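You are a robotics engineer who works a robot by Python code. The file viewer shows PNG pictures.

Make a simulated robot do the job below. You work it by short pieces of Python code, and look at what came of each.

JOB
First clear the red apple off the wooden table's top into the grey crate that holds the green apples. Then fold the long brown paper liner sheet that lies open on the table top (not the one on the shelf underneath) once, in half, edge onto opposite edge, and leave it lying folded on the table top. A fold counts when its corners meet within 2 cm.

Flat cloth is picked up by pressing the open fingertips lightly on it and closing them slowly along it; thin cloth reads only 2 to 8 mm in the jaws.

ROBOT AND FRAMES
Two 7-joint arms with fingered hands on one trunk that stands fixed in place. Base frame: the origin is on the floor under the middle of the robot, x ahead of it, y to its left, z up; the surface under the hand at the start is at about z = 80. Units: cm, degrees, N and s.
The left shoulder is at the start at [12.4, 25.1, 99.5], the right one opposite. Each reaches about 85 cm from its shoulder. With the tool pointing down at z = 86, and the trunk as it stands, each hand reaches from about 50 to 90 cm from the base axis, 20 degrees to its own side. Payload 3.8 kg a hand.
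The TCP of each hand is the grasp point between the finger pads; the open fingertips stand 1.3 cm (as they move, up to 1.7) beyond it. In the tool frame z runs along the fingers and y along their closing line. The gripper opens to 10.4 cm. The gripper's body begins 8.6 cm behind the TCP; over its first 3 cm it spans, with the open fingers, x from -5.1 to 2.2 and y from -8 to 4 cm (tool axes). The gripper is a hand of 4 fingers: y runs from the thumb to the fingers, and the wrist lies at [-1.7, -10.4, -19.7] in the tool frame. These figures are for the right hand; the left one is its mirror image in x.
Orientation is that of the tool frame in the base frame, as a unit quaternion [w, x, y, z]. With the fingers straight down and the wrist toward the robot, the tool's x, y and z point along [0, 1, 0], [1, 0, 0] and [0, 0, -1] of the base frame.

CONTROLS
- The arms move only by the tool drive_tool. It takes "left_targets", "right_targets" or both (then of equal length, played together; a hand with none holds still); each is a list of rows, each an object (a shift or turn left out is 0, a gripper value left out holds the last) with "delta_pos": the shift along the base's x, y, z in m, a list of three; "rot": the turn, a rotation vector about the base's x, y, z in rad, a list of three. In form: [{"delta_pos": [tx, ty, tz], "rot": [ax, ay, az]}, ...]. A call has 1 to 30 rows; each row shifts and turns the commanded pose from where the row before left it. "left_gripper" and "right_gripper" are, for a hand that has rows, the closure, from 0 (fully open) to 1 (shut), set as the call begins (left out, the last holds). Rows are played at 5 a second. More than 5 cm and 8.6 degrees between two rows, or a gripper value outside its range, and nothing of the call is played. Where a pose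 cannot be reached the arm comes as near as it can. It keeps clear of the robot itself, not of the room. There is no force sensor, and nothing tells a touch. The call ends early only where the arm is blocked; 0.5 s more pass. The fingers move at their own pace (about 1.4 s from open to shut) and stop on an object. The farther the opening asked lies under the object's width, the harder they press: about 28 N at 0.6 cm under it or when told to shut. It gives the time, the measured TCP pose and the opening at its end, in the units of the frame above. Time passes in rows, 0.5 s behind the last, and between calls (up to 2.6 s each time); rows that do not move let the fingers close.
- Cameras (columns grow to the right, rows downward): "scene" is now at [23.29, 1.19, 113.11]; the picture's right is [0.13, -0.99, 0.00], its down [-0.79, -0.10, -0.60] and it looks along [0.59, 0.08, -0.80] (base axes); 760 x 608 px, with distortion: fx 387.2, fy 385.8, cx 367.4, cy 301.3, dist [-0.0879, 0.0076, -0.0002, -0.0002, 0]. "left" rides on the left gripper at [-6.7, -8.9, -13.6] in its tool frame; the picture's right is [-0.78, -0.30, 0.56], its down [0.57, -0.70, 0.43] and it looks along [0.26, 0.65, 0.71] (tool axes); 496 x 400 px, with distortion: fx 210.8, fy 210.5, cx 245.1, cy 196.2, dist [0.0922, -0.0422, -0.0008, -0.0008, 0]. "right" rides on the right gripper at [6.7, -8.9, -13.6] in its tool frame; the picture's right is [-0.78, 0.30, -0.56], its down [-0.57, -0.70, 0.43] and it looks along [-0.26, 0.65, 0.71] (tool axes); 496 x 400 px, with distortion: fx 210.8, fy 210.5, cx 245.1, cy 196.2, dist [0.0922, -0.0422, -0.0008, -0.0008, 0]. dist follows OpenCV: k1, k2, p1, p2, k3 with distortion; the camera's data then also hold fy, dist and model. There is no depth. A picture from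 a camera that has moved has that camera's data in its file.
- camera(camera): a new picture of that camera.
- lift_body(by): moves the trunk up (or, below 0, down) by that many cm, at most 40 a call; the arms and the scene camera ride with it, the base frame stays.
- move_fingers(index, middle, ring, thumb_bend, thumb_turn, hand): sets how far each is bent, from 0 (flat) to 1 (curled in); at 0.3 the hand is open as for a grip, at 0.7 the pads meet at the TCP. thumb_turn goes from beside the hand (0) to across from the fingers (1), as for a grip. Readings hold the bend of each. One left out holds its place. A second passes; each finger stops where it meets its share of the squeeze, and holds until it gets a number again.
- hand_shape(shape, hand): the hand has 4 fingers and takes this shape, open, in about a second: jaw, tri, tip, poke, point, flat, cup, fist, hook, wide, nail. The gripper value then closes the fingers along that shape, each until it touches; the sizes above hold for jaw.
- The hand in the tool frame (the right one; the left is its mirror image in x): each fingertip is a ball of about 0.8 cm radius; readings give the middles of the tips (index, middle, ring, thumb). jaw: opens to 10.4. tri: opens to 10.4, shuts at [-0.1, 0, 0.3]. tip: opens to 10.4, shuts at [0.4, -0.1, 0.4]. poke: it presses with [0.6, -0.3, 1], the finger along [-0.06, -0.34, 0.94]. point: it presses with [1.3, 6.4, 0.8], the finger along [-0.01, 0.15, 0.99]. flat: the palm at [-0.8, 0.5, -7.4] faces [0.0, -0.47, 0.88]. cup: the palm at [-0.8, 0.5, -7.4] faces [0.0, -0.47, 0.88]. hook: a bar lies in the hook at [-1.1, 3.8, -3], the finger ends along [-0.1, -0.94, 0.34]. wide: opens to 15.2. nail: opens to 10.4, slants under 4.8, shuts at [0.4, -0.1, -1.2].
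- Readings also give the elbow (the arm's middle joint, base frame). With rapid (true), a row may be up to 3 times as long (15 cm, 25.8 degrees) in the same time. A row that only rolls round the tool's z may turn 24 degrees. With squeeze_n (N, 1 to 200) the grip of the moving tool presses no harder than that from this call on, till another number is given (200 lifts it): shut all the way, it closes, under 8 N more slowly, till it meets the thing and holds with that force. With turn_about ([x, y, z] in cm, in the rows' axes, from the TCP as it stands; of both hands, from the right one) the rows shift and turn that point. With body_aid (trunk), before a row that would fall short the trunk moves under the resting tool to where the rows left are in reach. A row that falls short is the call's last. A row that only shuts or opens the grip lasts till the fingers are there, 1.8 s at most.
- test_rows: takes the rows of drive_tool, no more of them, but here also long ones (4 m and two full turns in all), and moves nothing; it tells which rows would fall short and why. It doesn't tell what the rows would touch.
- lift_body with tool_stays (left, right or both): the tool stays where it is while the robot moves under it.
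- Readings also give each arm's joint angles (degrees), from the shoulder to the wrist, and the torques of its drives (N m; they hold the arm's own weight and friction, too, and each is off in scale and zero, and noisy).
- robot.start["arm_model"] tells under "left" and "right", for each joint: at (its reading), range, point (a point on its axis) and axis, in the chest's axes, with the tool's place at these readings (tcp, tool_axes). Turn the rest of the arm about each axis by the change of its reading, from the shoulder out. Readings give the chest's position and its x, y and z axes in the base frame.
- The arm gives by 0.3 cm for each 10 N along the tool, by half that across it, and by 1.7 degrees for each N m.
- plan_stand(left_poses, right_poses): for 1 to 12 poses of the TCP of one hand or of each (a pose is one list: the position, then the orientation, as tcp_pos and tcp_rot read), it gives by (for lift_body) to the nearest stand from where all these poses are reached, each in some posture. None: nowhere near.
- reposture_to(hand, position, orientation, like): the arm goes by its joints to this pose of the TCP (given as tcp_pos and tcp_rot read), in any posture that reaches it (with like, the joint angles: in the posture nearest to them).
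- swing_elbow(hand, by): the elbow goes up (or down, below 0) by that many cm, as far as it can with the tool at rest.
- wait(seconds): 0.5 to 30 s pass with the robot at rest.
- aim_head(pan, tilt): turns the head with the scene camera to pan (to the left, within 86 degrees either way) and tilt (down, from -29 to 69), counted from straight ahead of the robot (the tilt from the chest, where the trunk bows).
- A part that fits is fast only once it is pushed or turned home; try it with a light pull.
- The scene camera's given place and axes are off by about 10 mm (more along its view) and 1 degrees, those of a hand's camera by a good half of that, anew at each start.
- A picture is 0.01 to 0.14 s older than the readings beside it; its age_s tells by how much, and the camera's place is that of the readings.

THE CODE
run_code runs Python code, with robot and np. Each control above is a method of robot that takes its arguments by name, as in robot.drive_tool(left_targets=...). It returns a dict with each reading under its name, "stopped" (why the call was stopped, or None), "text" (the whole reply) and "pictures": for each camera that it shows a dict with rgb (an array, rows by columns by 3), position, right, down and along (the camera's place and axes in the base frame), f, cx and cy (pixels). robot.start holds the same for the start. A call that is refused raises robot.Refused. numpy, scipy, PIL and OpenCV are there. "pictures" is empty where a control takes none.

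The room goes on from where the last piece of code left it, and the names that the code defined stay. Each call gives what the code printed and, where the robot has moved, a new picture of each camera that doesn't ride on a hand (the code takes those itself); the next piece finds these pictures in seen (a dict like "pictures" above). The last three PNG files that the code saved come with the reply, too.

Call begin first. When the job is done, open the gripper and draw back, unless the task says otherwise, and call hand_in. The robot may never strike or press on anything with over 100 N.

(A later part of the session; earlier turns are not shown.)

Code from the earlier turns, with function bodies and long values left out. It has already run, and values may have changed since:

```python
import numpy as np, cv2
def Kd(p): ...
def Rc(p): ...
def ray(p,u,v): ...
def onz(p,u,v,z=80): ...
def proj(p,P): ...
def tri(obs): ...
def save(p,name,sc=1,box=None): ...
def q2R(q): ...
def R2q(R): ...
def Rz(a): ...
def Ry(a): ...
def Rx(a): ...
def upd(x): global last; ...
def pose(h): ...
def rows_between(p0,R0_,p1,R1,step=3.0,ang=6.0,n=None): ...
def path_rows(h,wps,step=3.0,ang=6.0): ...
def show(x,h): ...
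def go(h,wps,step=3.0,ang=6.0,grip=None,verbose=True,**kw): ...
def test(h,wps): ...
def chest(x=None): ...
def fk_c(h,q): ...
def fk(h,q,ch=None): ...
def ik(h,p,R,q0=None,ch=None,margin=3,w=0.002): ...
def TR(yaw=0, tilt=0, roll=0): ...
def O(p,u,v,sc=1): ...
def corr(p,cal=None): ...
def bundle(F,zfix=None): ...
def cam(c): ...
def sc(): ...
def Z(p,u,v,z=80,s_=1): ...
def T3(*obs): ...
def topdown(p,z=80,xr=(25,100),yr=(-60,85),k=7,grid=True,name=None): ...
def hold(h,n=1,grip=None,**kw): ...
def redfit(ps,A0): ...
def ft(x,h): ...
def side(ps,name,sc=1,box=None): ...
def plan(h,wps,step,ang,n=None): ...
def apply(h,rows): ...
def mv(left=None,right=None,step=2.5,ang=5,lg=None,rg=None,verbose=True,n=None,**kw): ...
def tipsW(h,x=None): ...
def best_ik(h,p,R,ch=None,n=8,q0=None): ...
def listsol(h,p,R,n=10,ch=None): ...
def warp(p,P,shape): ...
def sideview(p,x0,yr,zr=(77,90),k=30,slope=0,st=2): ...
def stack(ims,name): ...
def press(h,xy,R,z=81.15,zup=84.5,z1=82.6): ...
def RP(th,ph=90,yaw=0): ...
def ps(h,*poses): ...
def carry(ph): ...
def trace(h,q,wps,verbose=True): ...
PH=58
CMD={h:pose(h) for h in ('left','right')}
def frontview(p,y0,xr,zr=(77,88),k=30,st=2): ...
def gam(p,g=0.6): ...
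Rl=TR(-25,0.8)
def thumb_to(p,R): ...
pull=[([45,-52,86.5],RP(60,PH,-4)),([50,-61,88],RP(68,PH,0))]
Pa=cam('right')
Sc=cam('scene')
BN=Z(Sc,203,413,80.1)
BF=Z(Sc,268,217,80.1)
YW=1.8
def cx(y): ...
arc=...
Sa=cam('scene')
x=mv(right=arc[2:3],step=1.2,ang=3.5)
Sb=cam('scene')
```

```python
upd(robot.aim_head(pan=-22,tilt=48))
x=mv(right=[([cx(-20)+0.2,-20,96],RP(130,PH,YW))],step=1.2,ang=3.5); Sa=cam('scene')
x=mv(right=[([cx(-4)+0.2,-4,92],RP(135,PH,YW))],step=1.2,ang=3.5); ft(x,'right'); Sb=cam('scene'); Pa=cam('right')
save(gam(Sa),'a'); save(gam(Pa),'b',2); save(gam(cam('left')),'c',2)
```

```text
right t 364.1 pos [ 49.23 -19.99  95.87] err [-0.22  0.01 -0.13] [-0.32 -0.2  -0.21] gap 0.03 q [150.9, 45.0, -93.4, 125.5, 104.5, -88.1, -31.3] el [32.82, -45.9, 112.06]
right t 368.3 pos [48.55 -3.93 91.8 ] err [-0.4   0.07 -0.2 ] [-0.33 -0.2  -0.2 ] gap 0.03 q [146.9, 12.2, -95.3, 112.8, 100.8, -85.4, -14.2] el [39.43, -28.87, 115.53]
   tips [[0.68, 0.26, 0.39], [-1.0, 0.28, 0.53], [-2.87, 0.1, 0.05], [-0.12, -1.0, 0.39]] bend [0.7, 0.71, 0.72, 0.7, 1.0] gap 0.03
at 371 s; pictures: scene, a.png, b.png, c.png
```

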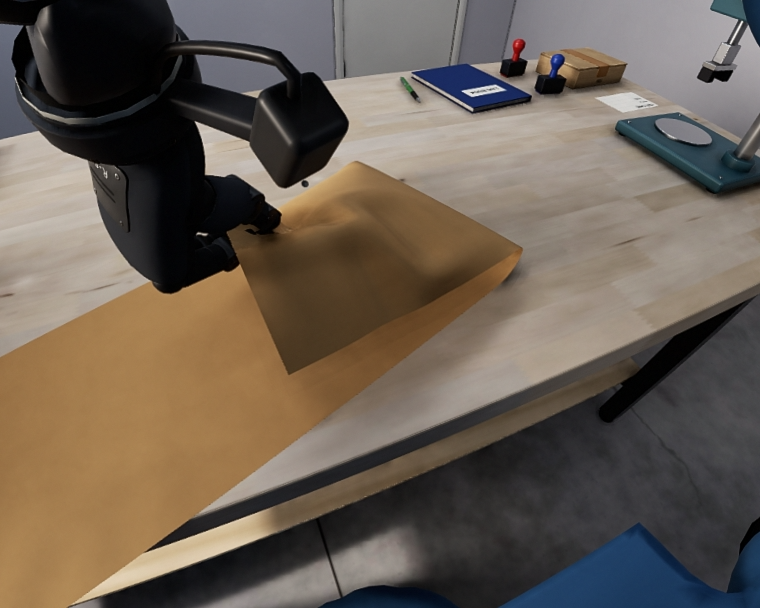

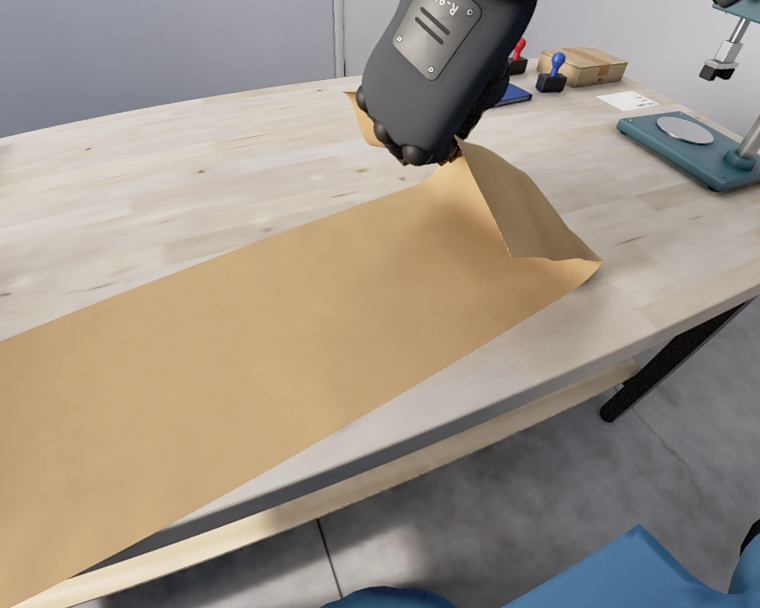

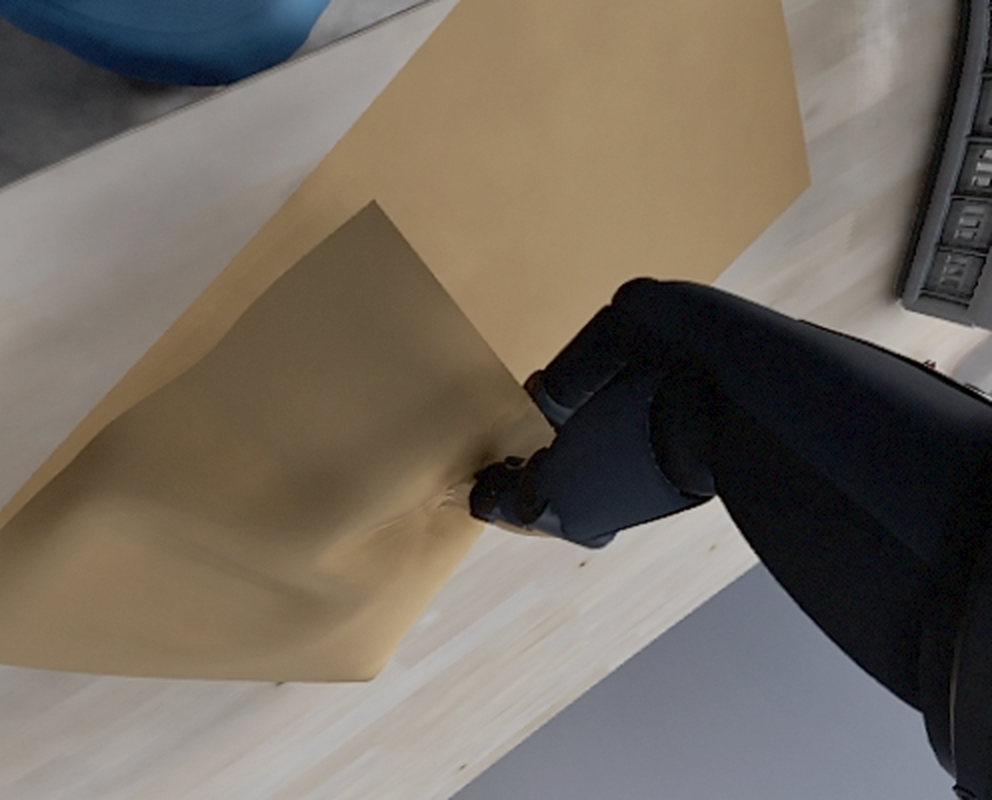

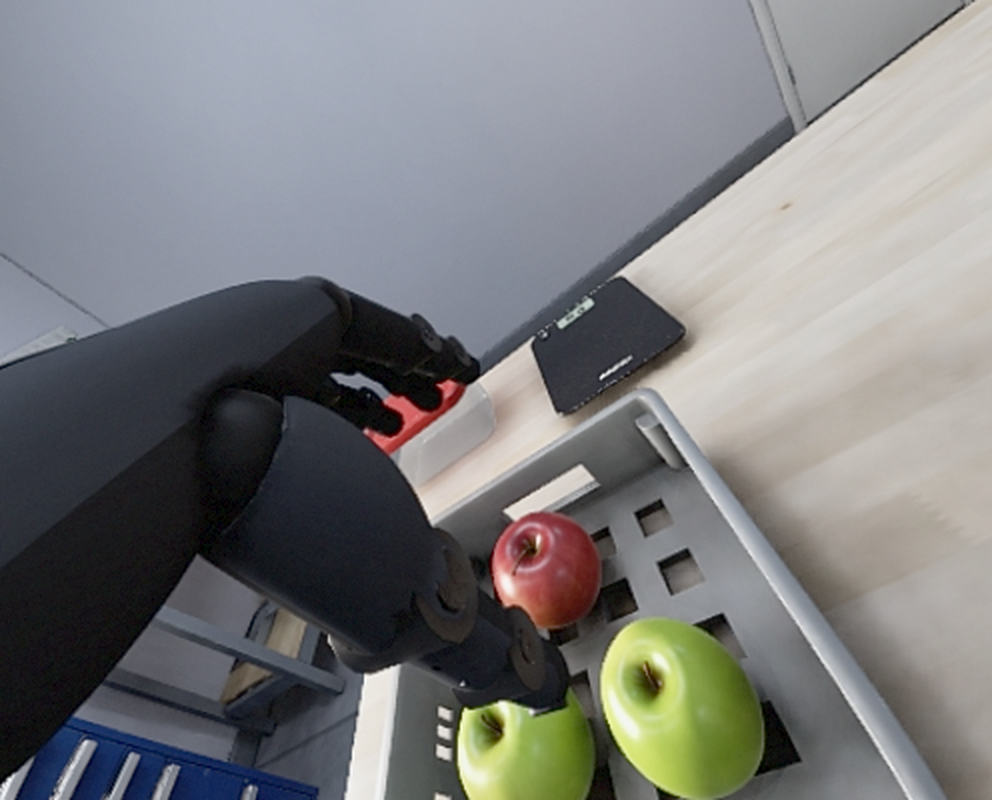

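```python
upd(robot.aim_head(pan=35,tilt=62)); Sc=cam('scene')
a=topdown(Sc,80.1,(15,75),(-50,45),11); b=topdown(Sb,80.1,(15,75),(-50,45),11); stack([a,b],'a')
```

```text
at 376 s; pictures: scene, a.png
```

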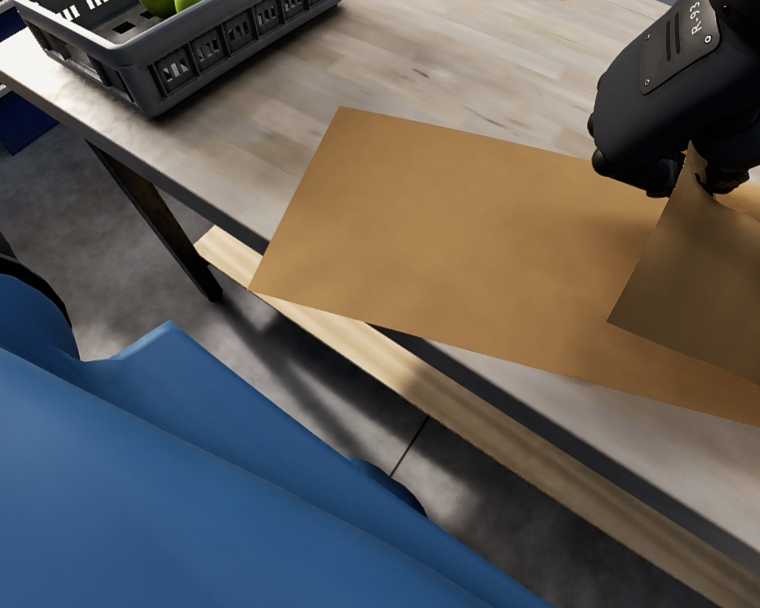

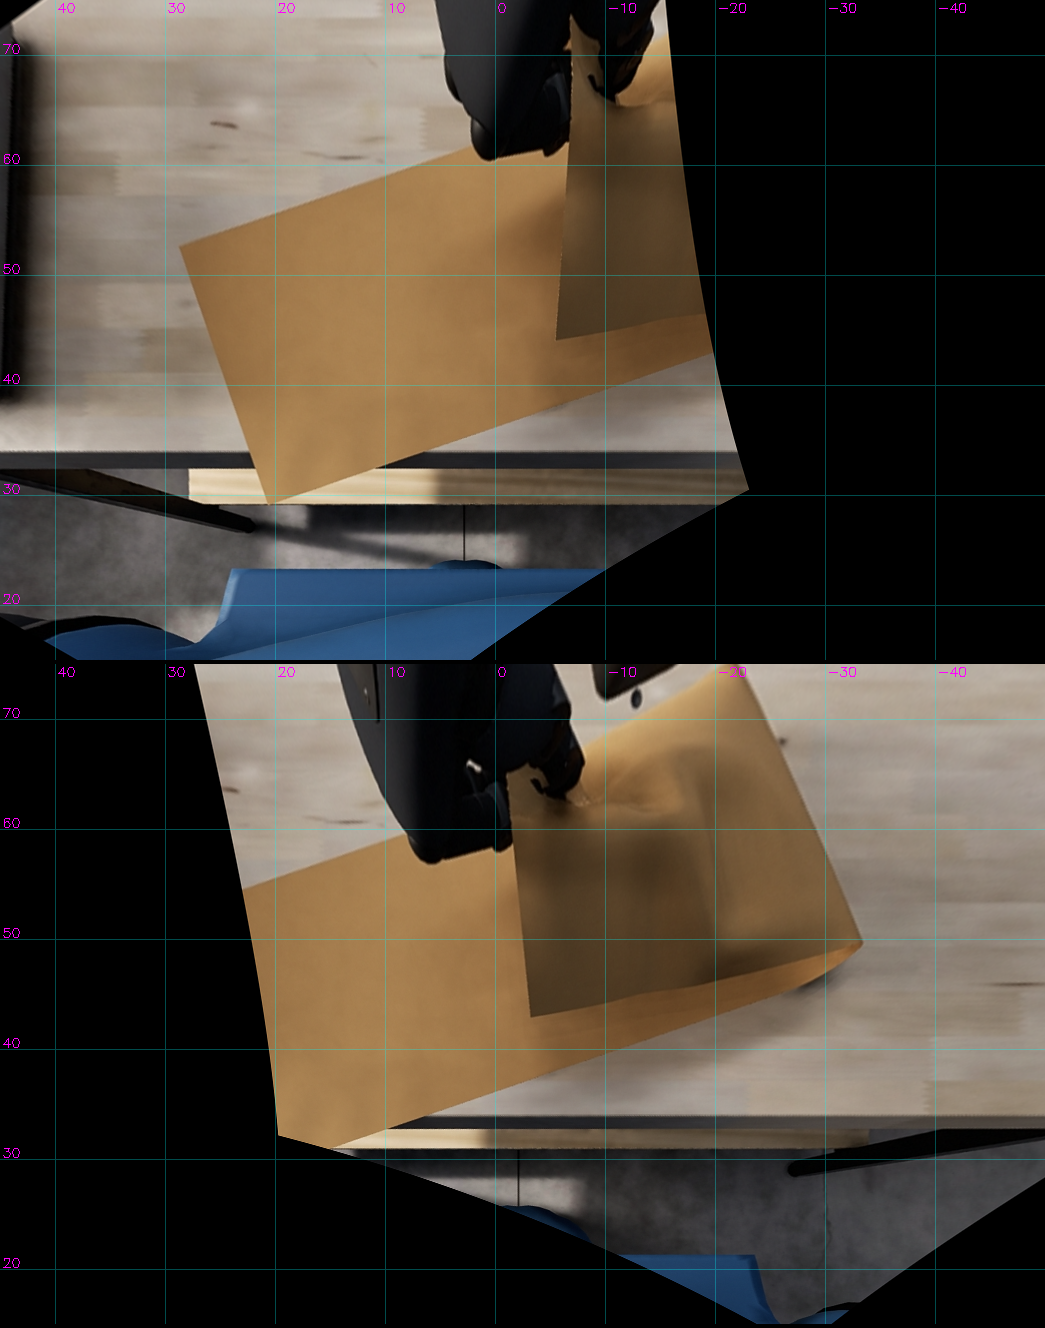

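```python
print(Z(Sc,249,290,80.1),Z(Sc,340,106,80.1))
Rl=TR(-45,0.8)
def test2(L,Rr):
    a={}
    for h,w in (('left',L),('right',Rr)): a[h+'_targets']=plan(h,w,1,1,n=1)
    print(robot.test_rows(**a)['text'].split('\n')[0:3])
r0=CMD['right']
test2([([52,30,98],TR(-30,10)),([43.5,17,88],Rl),([43.5,17,81.1],Rl),([50.5,2,81.1],TR(-64,0.8))],[r0,r0,r0,([50.7,-18.6,90],RP(130,PH,0))])
x=mv(left=[([52,32,99],TR(-30,10)),([44,19,88],Rl)],step=2.5,lg=0)
Pl=cam('left'); save(gam(Pl),'a',2)
```

```text
[29.22 20.43 80.1 ] [52.62 28.64 80.1 ]
['left hand would fall short: row 3 (row 3: joint 4 at its end (1 is at the shoulder); short by 4.5 cm and 0.0 degrees; another posture of the arm reaches the last pose; with body_aid the robot looks for a place from which the rows are in reach)', 'left fingertips at the last pose, as now bent (base frame): [[52.1, -3.9, 80.8], [54.2, -2.9, 80.8], [56.3, -1.9, 81.0], [47.9, 7.4, 80.9]]', 'right fingertips at the last pose, as now bent (base frame): [[50.0, -18.8, 89.1], [51.6, -18.3, 89.8], [52.9, -17.5, 90.9], [50.7, -19.5, 90.3]]']
left t 382.1 pos [44.   18.96 87.82] err [-0.   -0.04 -0.18] [ 0.   -0.17 -0.08] gap 9.33 q [125.8, 71.1, -78.6, 141.6, 96.6, -69.0, 30.2] el [26.62, 54.68, 100.45]
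at 383 s; pictures: scene, a.png
```

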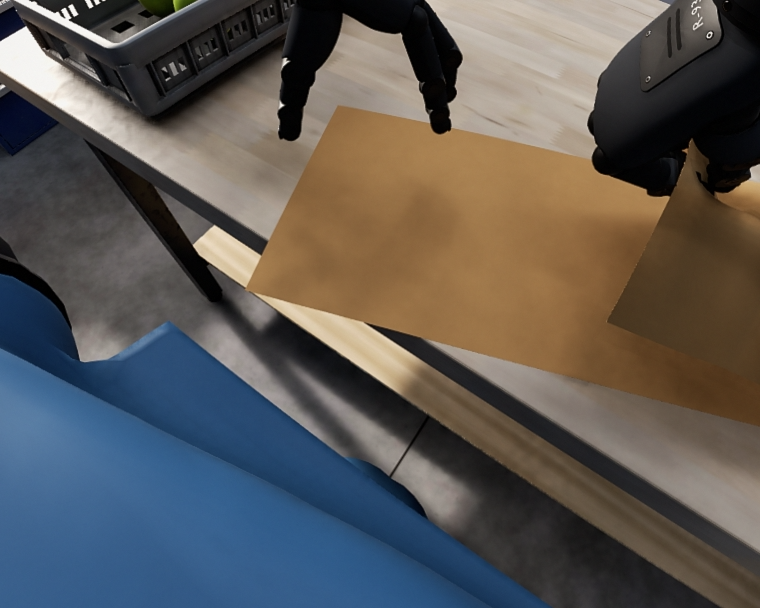

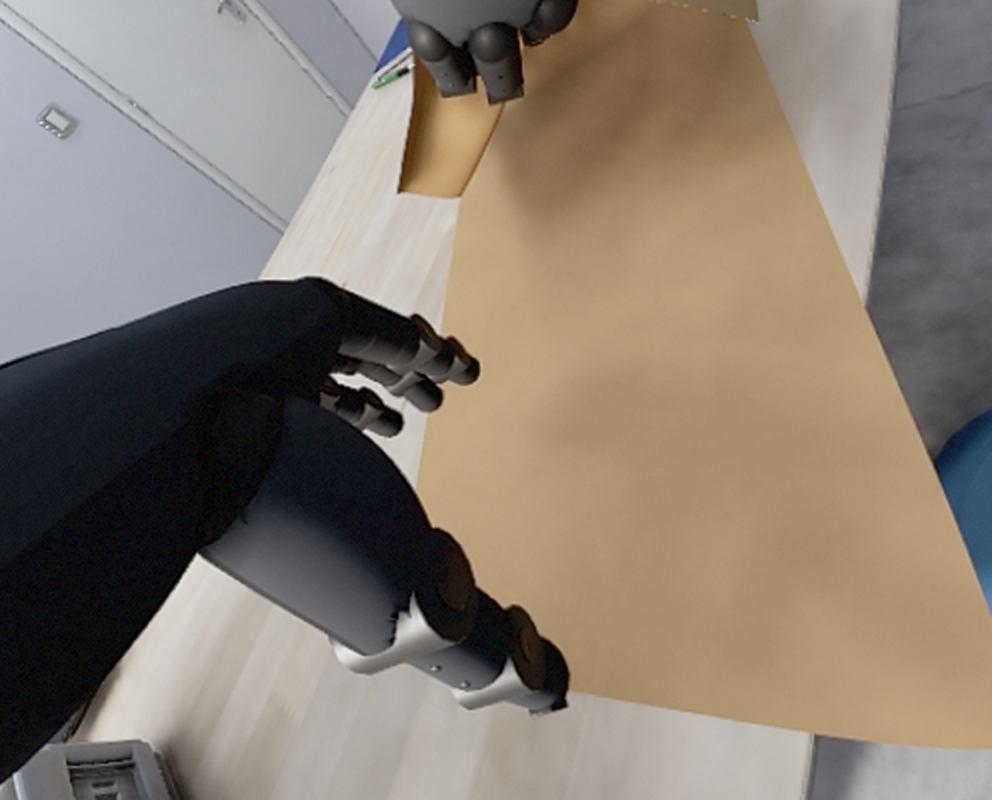

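```python
Rl=TR(-65,0.8)
test2([([46.5,17,86],Rl),([46.5,17,81.1],Rl),([53.4,1,81.1],TR(-83,0.8))],[([49,-7,91],RP(133,PH,1)),([49,-7,91],RP(133,PH,1)),([50.7,-22,90],RP(128,PH,1))])
x=mv(left=[([46.5,17,86],Rl)],right=[([49,-6,91],RP(133,PH,1))],step=1.2)
x=mv(left=[([46.5,17,82],Rl)],step=1.5); print(x['left_joint torques'])
x=mv(left=[([46.5,17,81.1],Rl)],step=0.3); print(x['left_joint torques'],tipsW('left')[:,2])
upd(robot.aim_head(pan=-5,tilt=58))
x=mv(left=[([50,9.5,81.1],TR(-74,0.8))],right=[([50,-14,90.5],RP(130,PH,1))],n=14); print(x['left_joint torques'],tipsW('left')[:,2])
Sa=cam('scene'); topdown(Sa,80.1,(20,75),(-50,35),11,name='a'); save(gam(cam('right')),'b',2); save(gam(cam('left')),'c',2)
```

```text
['every row is in reach', 'left fingertips at the last pose, as now bent (base frame): [[53.0, -5.0, 80.9], [55.3, -4.8, 80.9], [57.7, -4.5, 81.1], [52.7, 7.0, 80.9]]', 'right fingertips at the last pose, as now bent (base frame): [[50.1, -22.2, 89.1], [51.6, -21.6, 89.8], [52.9, -20.9, 91.0], [50.7, -22.9, 90.2]]']
left t 387.6 pos [46.46 16.93 85.87] err [-0.04 -0.07 -0.13] [-0.23 -0.11  0.29] gap 9.33 q [118.4, 65.7, -79.1, 132.2, 103.5, -63.8, 4.1] el [29.66, 53.2, 98.85]
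right t 387.6 pos [48.75 -5.98 90.82] err [-0.25  0.02 -0.18] [-0.34  0.11 -0.12] gap 0.03 q [146.5, 16.6, -96.0, 117.1, 99.7, -83.6, -12.9] el [39.4, -31.36, 114.82]
left t 389.0 pos [46.46 16.83 82.08] err [-0.04 -0.17  0.08] [-0.23 -0.11  0.18] gap 9.33 q [115.5, 67.1, -83.8, 134.5, 97.7, -58.9, 3.8] el [29.25, 53.51, 97.67]
[8.52, 0.04, 6.64, -1.56, 0.18, 0.94, -0.01]
left t 390.6 pos [46.52 17.06 81.2 ] err [0.02 0.06 0.1 ] [-0.23 -0.11  0.18] gap 9.33 q [114.2, 67.4, -84.4, 134.8, 96.3, -58.0, 3.7] el [29.21, 53.6, 97.29]
[8.28, -0.03, 6.7, -1.33, 0.06, 0.86, 0.03] [81.05 81.03 81.24 81.02]
left t 396.1 pos [50.07  9.5  81.18] err [ 0.07 -0.    0.08] [-0.59  0.03  0.21] gap 9.35 q [111.8, 49.8, -84.0, 122.8, 96.6, -57.6, -0.6] el [37.07, 47.67, 97.49]
right t 396.1 pos [ 49.65 -14.15  90.25] err [-0.35 -0.15 -0.25] [-0.43 -0.17  0.04] gap 0.03 q [144.9, 33.8, -97.2, 126.8, 96.4, -82.2, -18.9] el [37.18, -40.56, 112.49]
[10.07, 0.16, 6.19, -0.33, 0.14, 0.52, 0.02] [81.06 80.94 81.24 80.97]
at 400 s; pictures: scene, a.png, b.png, c.png
```

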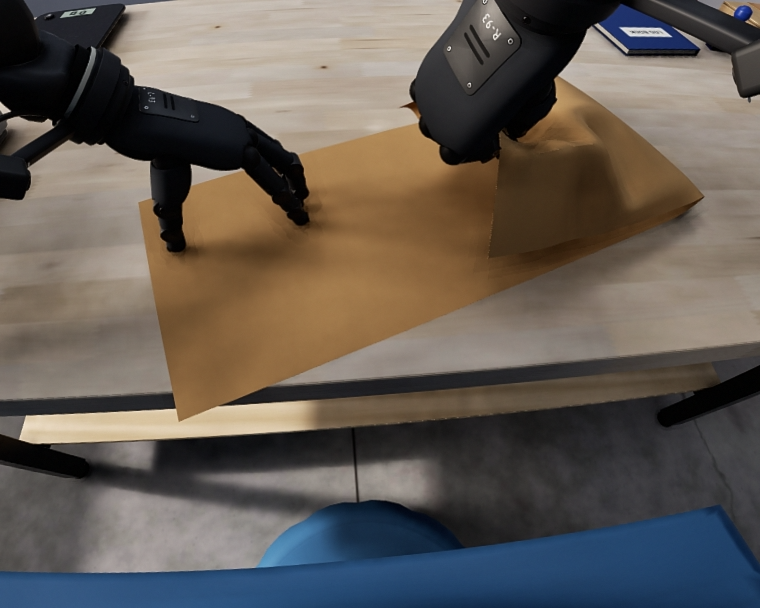

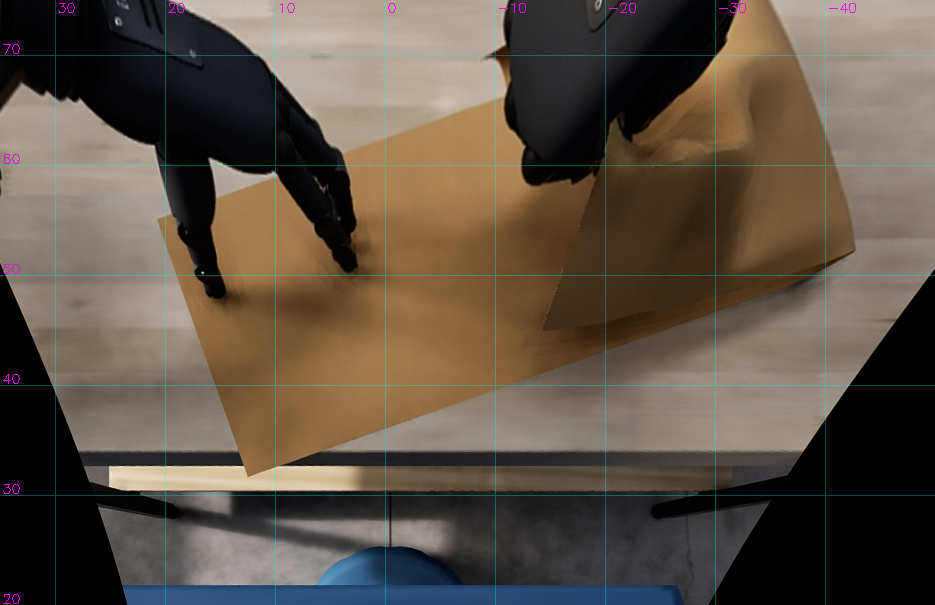

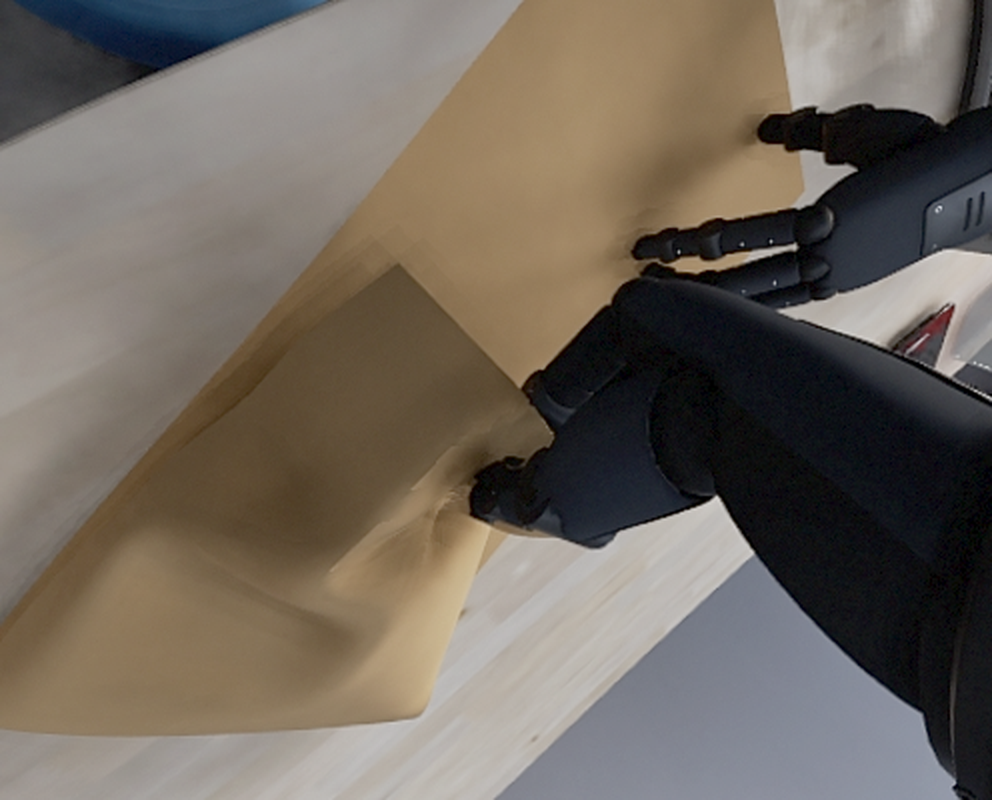

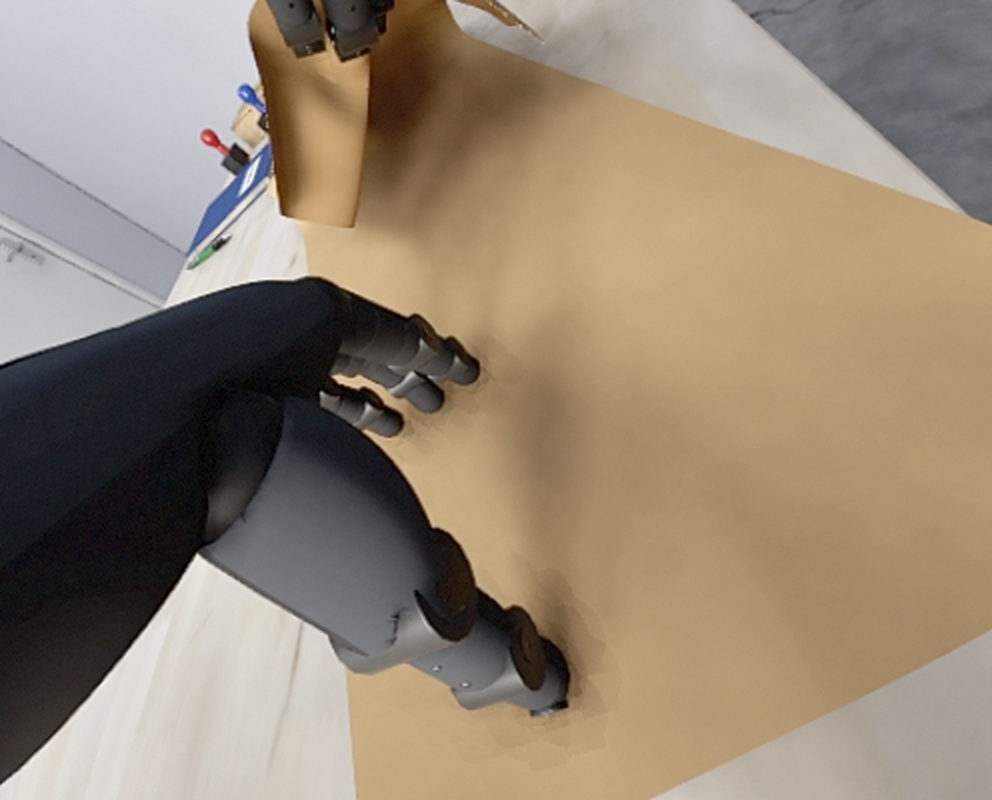

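```python
BN=Z(Sa,179,421,80.1); BF=Z(Sa,139,203,80.1); print(BN,BF)
v=(BF-BN); v/=np.linalg.norm(v); u=np.array([v[1],-v[0],0]); beta=np.degrees(np.arctan2(v[1],v[0])); EC=(BN+BF)/2; print(beta,EC,u)
d=np.array([4.5,-5,0])
pr=EC+d+u*30; pr[2]=88
pl=CMD['left'][0]+d
test2([(pl,None)],[(pr,RP(132,PH,beta))])
x=mv(left=[(pl,None)],right=[(pr,RP(132,PH,beta))],n=16); print(x['left_joint torques'],tipsW('left')[:,2]); ft(x,'right')
Sa=cam('scene'); topdown(Sa,80.1,(20,85),(-50,35),11,name='a'); save(gam(cam('right')),'b',2); save(gam(cam('left')),'c',2)
```

```text
[31.68 12.46 80.1 ] [54.92 20.61 80.1 ]
19.30880869627364 [43.3  16.53 80.1 ] [ 0.33 -0.94  0.  ]
['every row is in reach', 'left fingertips at the last pose, as now bent (base frame): [[55.0, -1.6, 80.8], [57.3, -1.0, 80.7], [59.6, -0.3, 81.0], [52.9, 10.2, 80.9]]', 'right fingertips at the last pose, as now bent (base frame): [[57.2, -17.1, 87.0], [58.5, -16.0, 87.7], [59.4, -14.9, 88.9], [58.0, -17.5, 88.2]]']
left t 406.3 pos [54.45  4.4  81.19] err [-0.05 -0.1   0.09] [-0.24 -0.04  0.21] gap 9.35 q [111.0, 38.2, -84.1, 110.6, 95.0, -58.0, -1.3] el [41.04, 42.64, 97.46]
right t 406.3 pos [ 57.37 -16.67  87.69] err [-0.35  0.11 -0.31] [-0.05 -0.07  0.01] gap 0.03 q [136.7, 41.1, -99.6, 119.4, 90.7, -75.0, -50.6] el [37.14, -44.05, 107.92]
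[12.27, 0.48, 6.7, -0.34, 0.15, 0.49, 0.05] [81.04 80.92 81.23 81.01]
   tips [[0.68, 0.26, 0.39], [-1.0, 0.28, 0.53], [-2.87, 0.1, 0.05], [-0.19, -0.97, 0.36]] bend [0.7, 0.71, 0.71, 0.7, 1.0] gap 0.03
at 410 s; pictures: scene, a.png, b.png, c.png
```

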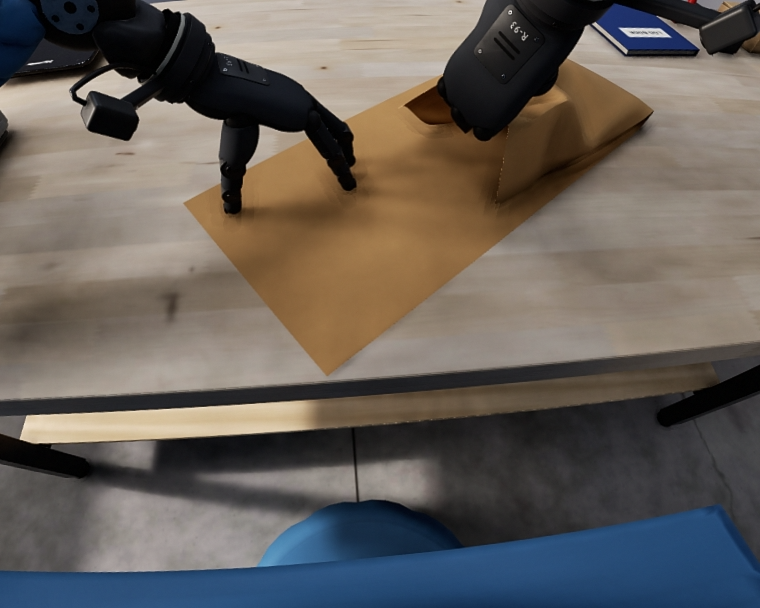

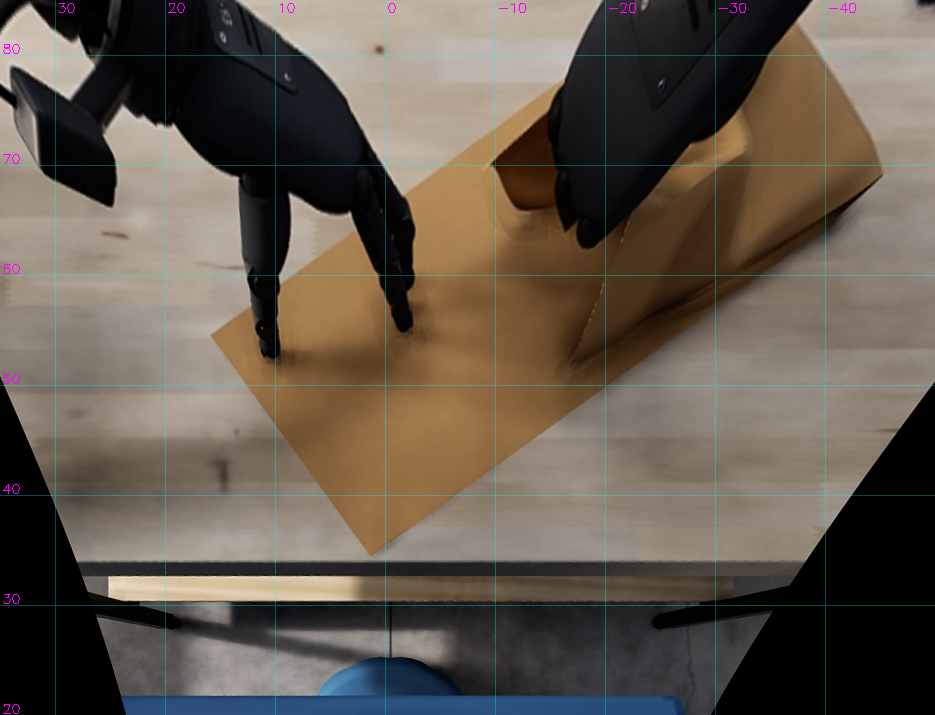

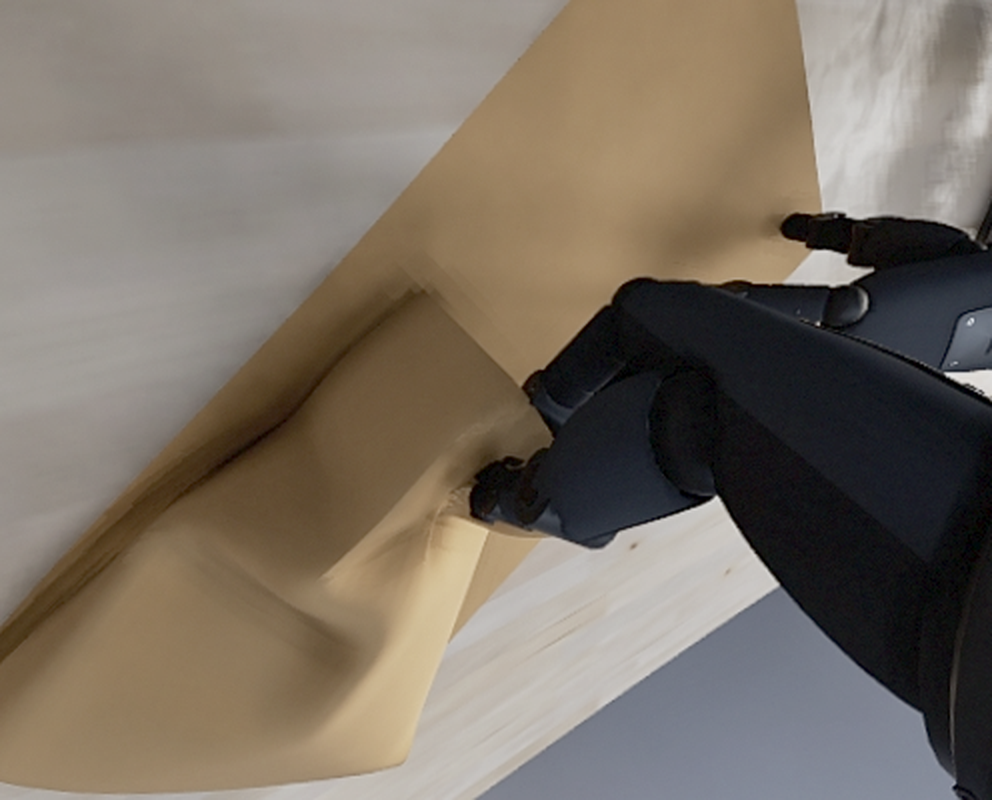

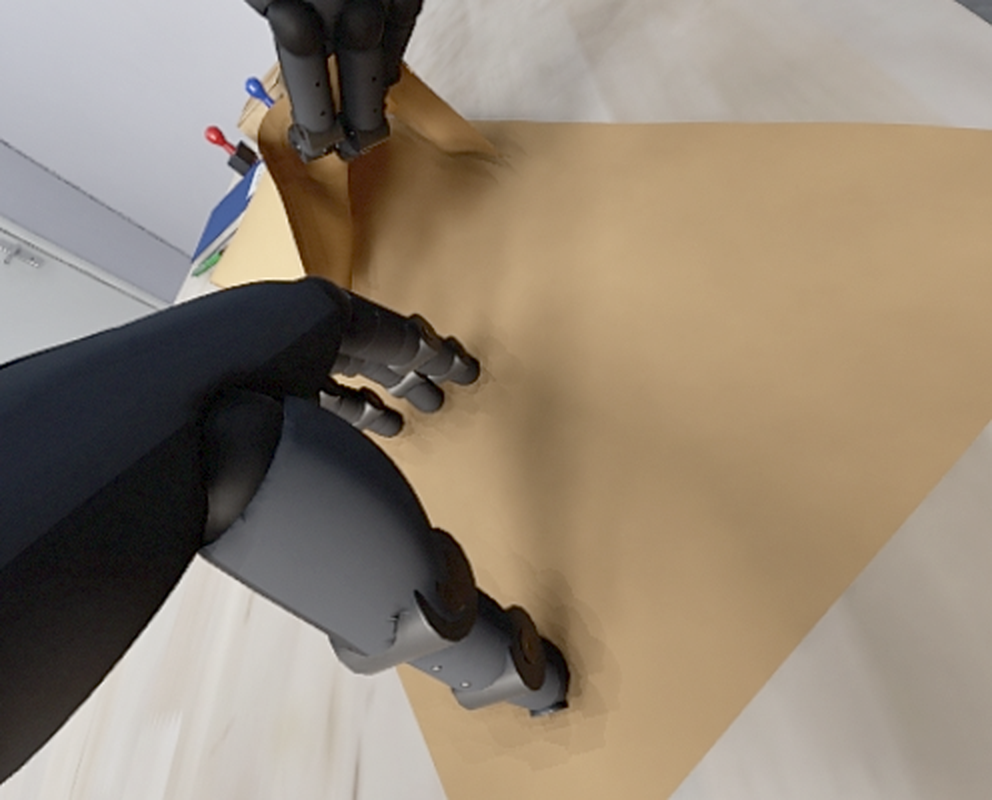

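```python
def frame(S,n,f,s_=1):
    global BN,BF,v,u,beta,EC
    BN=Z(S,*n,80.1,s_); BF=Z(S,*f,80.1,s_); v=(BF-BN); L=np.linalg.norm(v); v/=L; u=np.array([v[1],-v[0],0]); beta=np.degrees(np.arctan2(v[1],v[0])); EC=(BN+BF)/2
    print('BN',BN,'BF',BF,'width',round(L,2),'beta',round(beta,1),'EC',EC)
def UV(P): P=np.atleast_2d(P); return np.c_[(P-EC)@u,(P-EC)@v,P[:,2]]
def W(a,b,z): P=EC+a*u+b*v; P[2]=z; return P
frame(Sa,(329,376),(184,203))
print('right TCP',UV(pose('right')[0]),'left tips',UV(tipsW('left')))
pl=CMD['left'][0].copy(); pl[2]=80.95
x=mv(left=[(pl,TR(-74,-0.5))],n=3); print(x['left_joint torques'],tipsW('left')[:,2])
x=mv(right=[(W(27,0,85.8),RP(135,PH,10))],n=12); ft(x,'right')
Sa=cam('scene'); Pr=cam('right'); topdown(Sa,80.1,(25,90),(-50,35),11,name='a'); save(gam(Pr),'b',2); save(gam(cam('left')),'c',2)
```

```text
BN [34.43  1.11 80.1 ] BF [54.48 15.71 80.1 ] width 24.8 beta 36.1 EC [44.46  8.41 80.1 ]
right TCP [[27.88 -4.33 87.69]] left tips [[14.27  2.57 81.04]
 [15.19  4.73 80.92]
 [15.99  6.99 81.23]
 [ 3.49  7.73 81.01]]
left t 412.3 pos [54.46  4.46 81.18] err [-0.04 -0.04  0.23] [-0.92 -0.32  0.21] gap 9.34 q [111.3, 37.7, -84.3, 110.3, 94.9, -58.6, -1.1] el [41.12, 42.66, 97.62]
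[11.66, -1.15, 5.56, -0.86, 0.11, 0.14, 0.05] [80.97 80.85 81.16 81.06]
right t 415.4 pos [ 59.94 -13.33  85.6 ] err [-0.42  0.08 -0.2 ] [-0.23 -0.1  -0.36] gap 0.03 q [133.6, 29.0, -103.0, 110.6, 85.2, -76.9, -38.7] el [40.97, -38.18, 108.26]
   tips [[0.7, 0.16, 0.32], [-1.0, 0.28, 0.53], [-2.87, 0.1, 0.05], [-0.19, -0.97, 0.36]] bend [0.7, 0.71, 0.72, 0.7, 1.0] gap 0.03
at 419 s; pictures: scene, a.png, b.png, c.png
```

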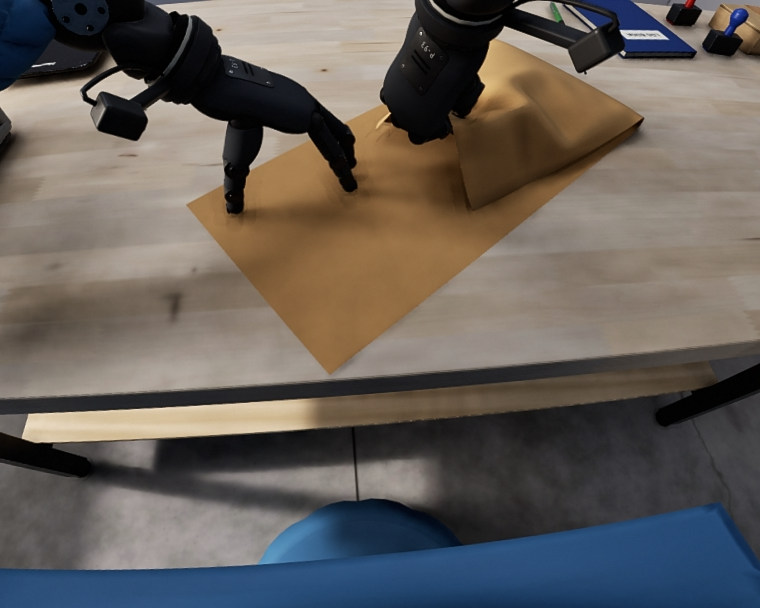

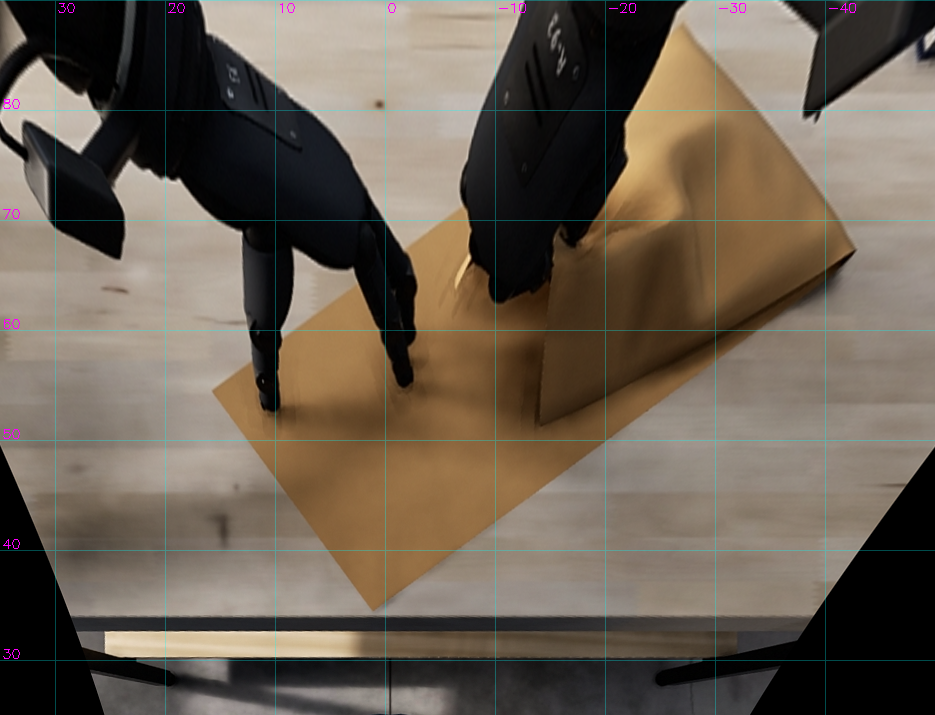

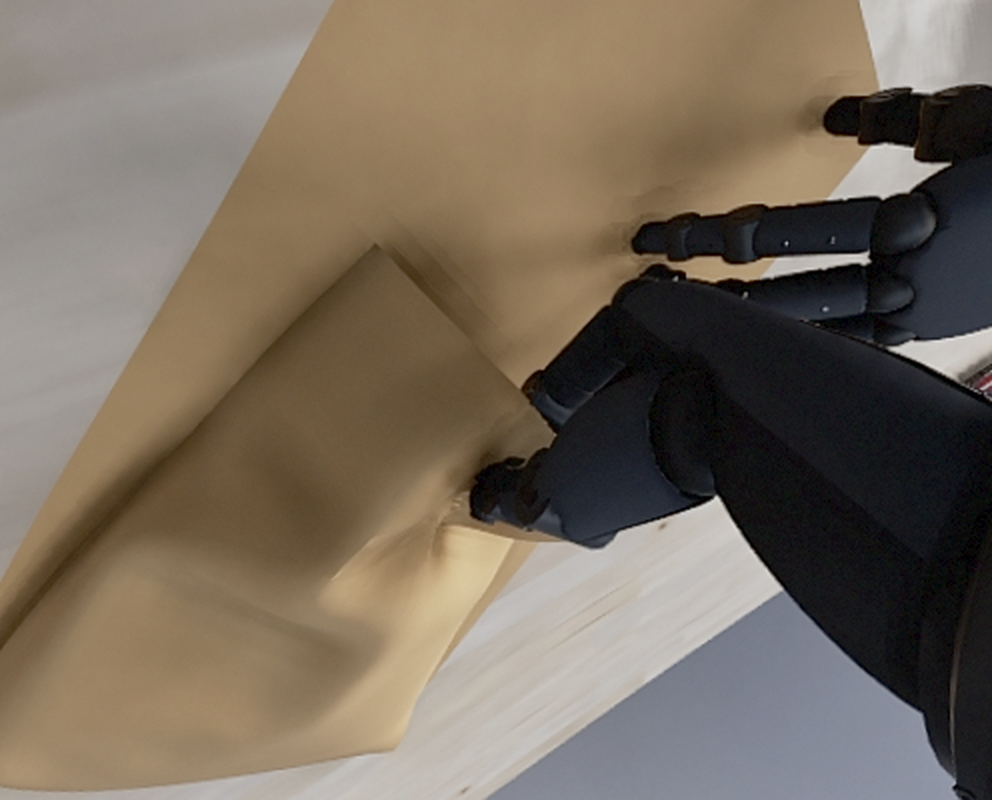

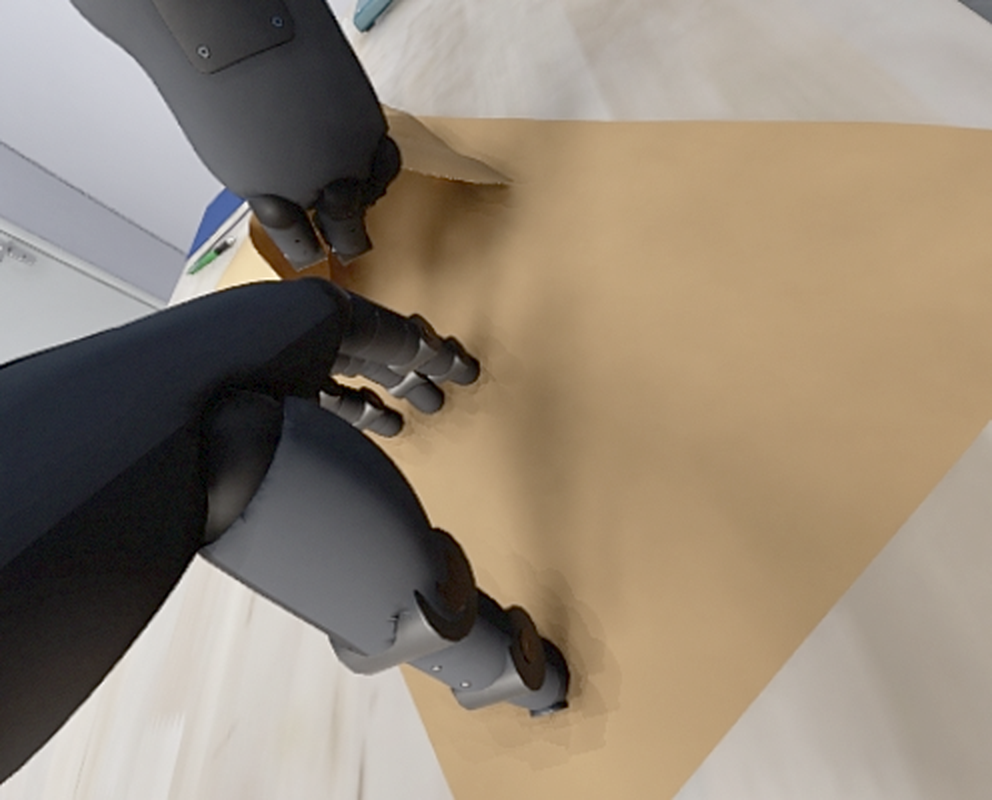

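```python
pl=CMD['left'][0].copy()
x=mv(left=[(pl+[0,0,3],None),(W(2,11,86),TR(-88,5))],step=1.5)
Pl=cam('left'); save(gam(Pl),'a',2.5)
x=mv(left=[(W(12,17,86),TR(-110,5))],step=1.5)
Pl2=cam('left'); save(gam(Pl2),'b',2.5)
```

```text
left t 423.1 pos [54.59 13.27 85.85] err [ 0.06 -0.   -0.15] [-0.16 -0.02  0.18] gap 9.35 q [107.5, 49.5, -74.1, 105.4, 115.7, -68.7, -33.1] el [36.76, 47.64, 97.15]
left t 426.9 pos [65.18  8.66 85.97] err [-0.08 -0.06 -0.03] [-0.2   0.21  0.16] gap 9.35 q [110.0, 20.3, -71.6, 56.6, 120.5, -92.1, -68.2] el [45.24, 33.65, 97.47]
at 428 s; pictures: scene, a.png, b.png
```

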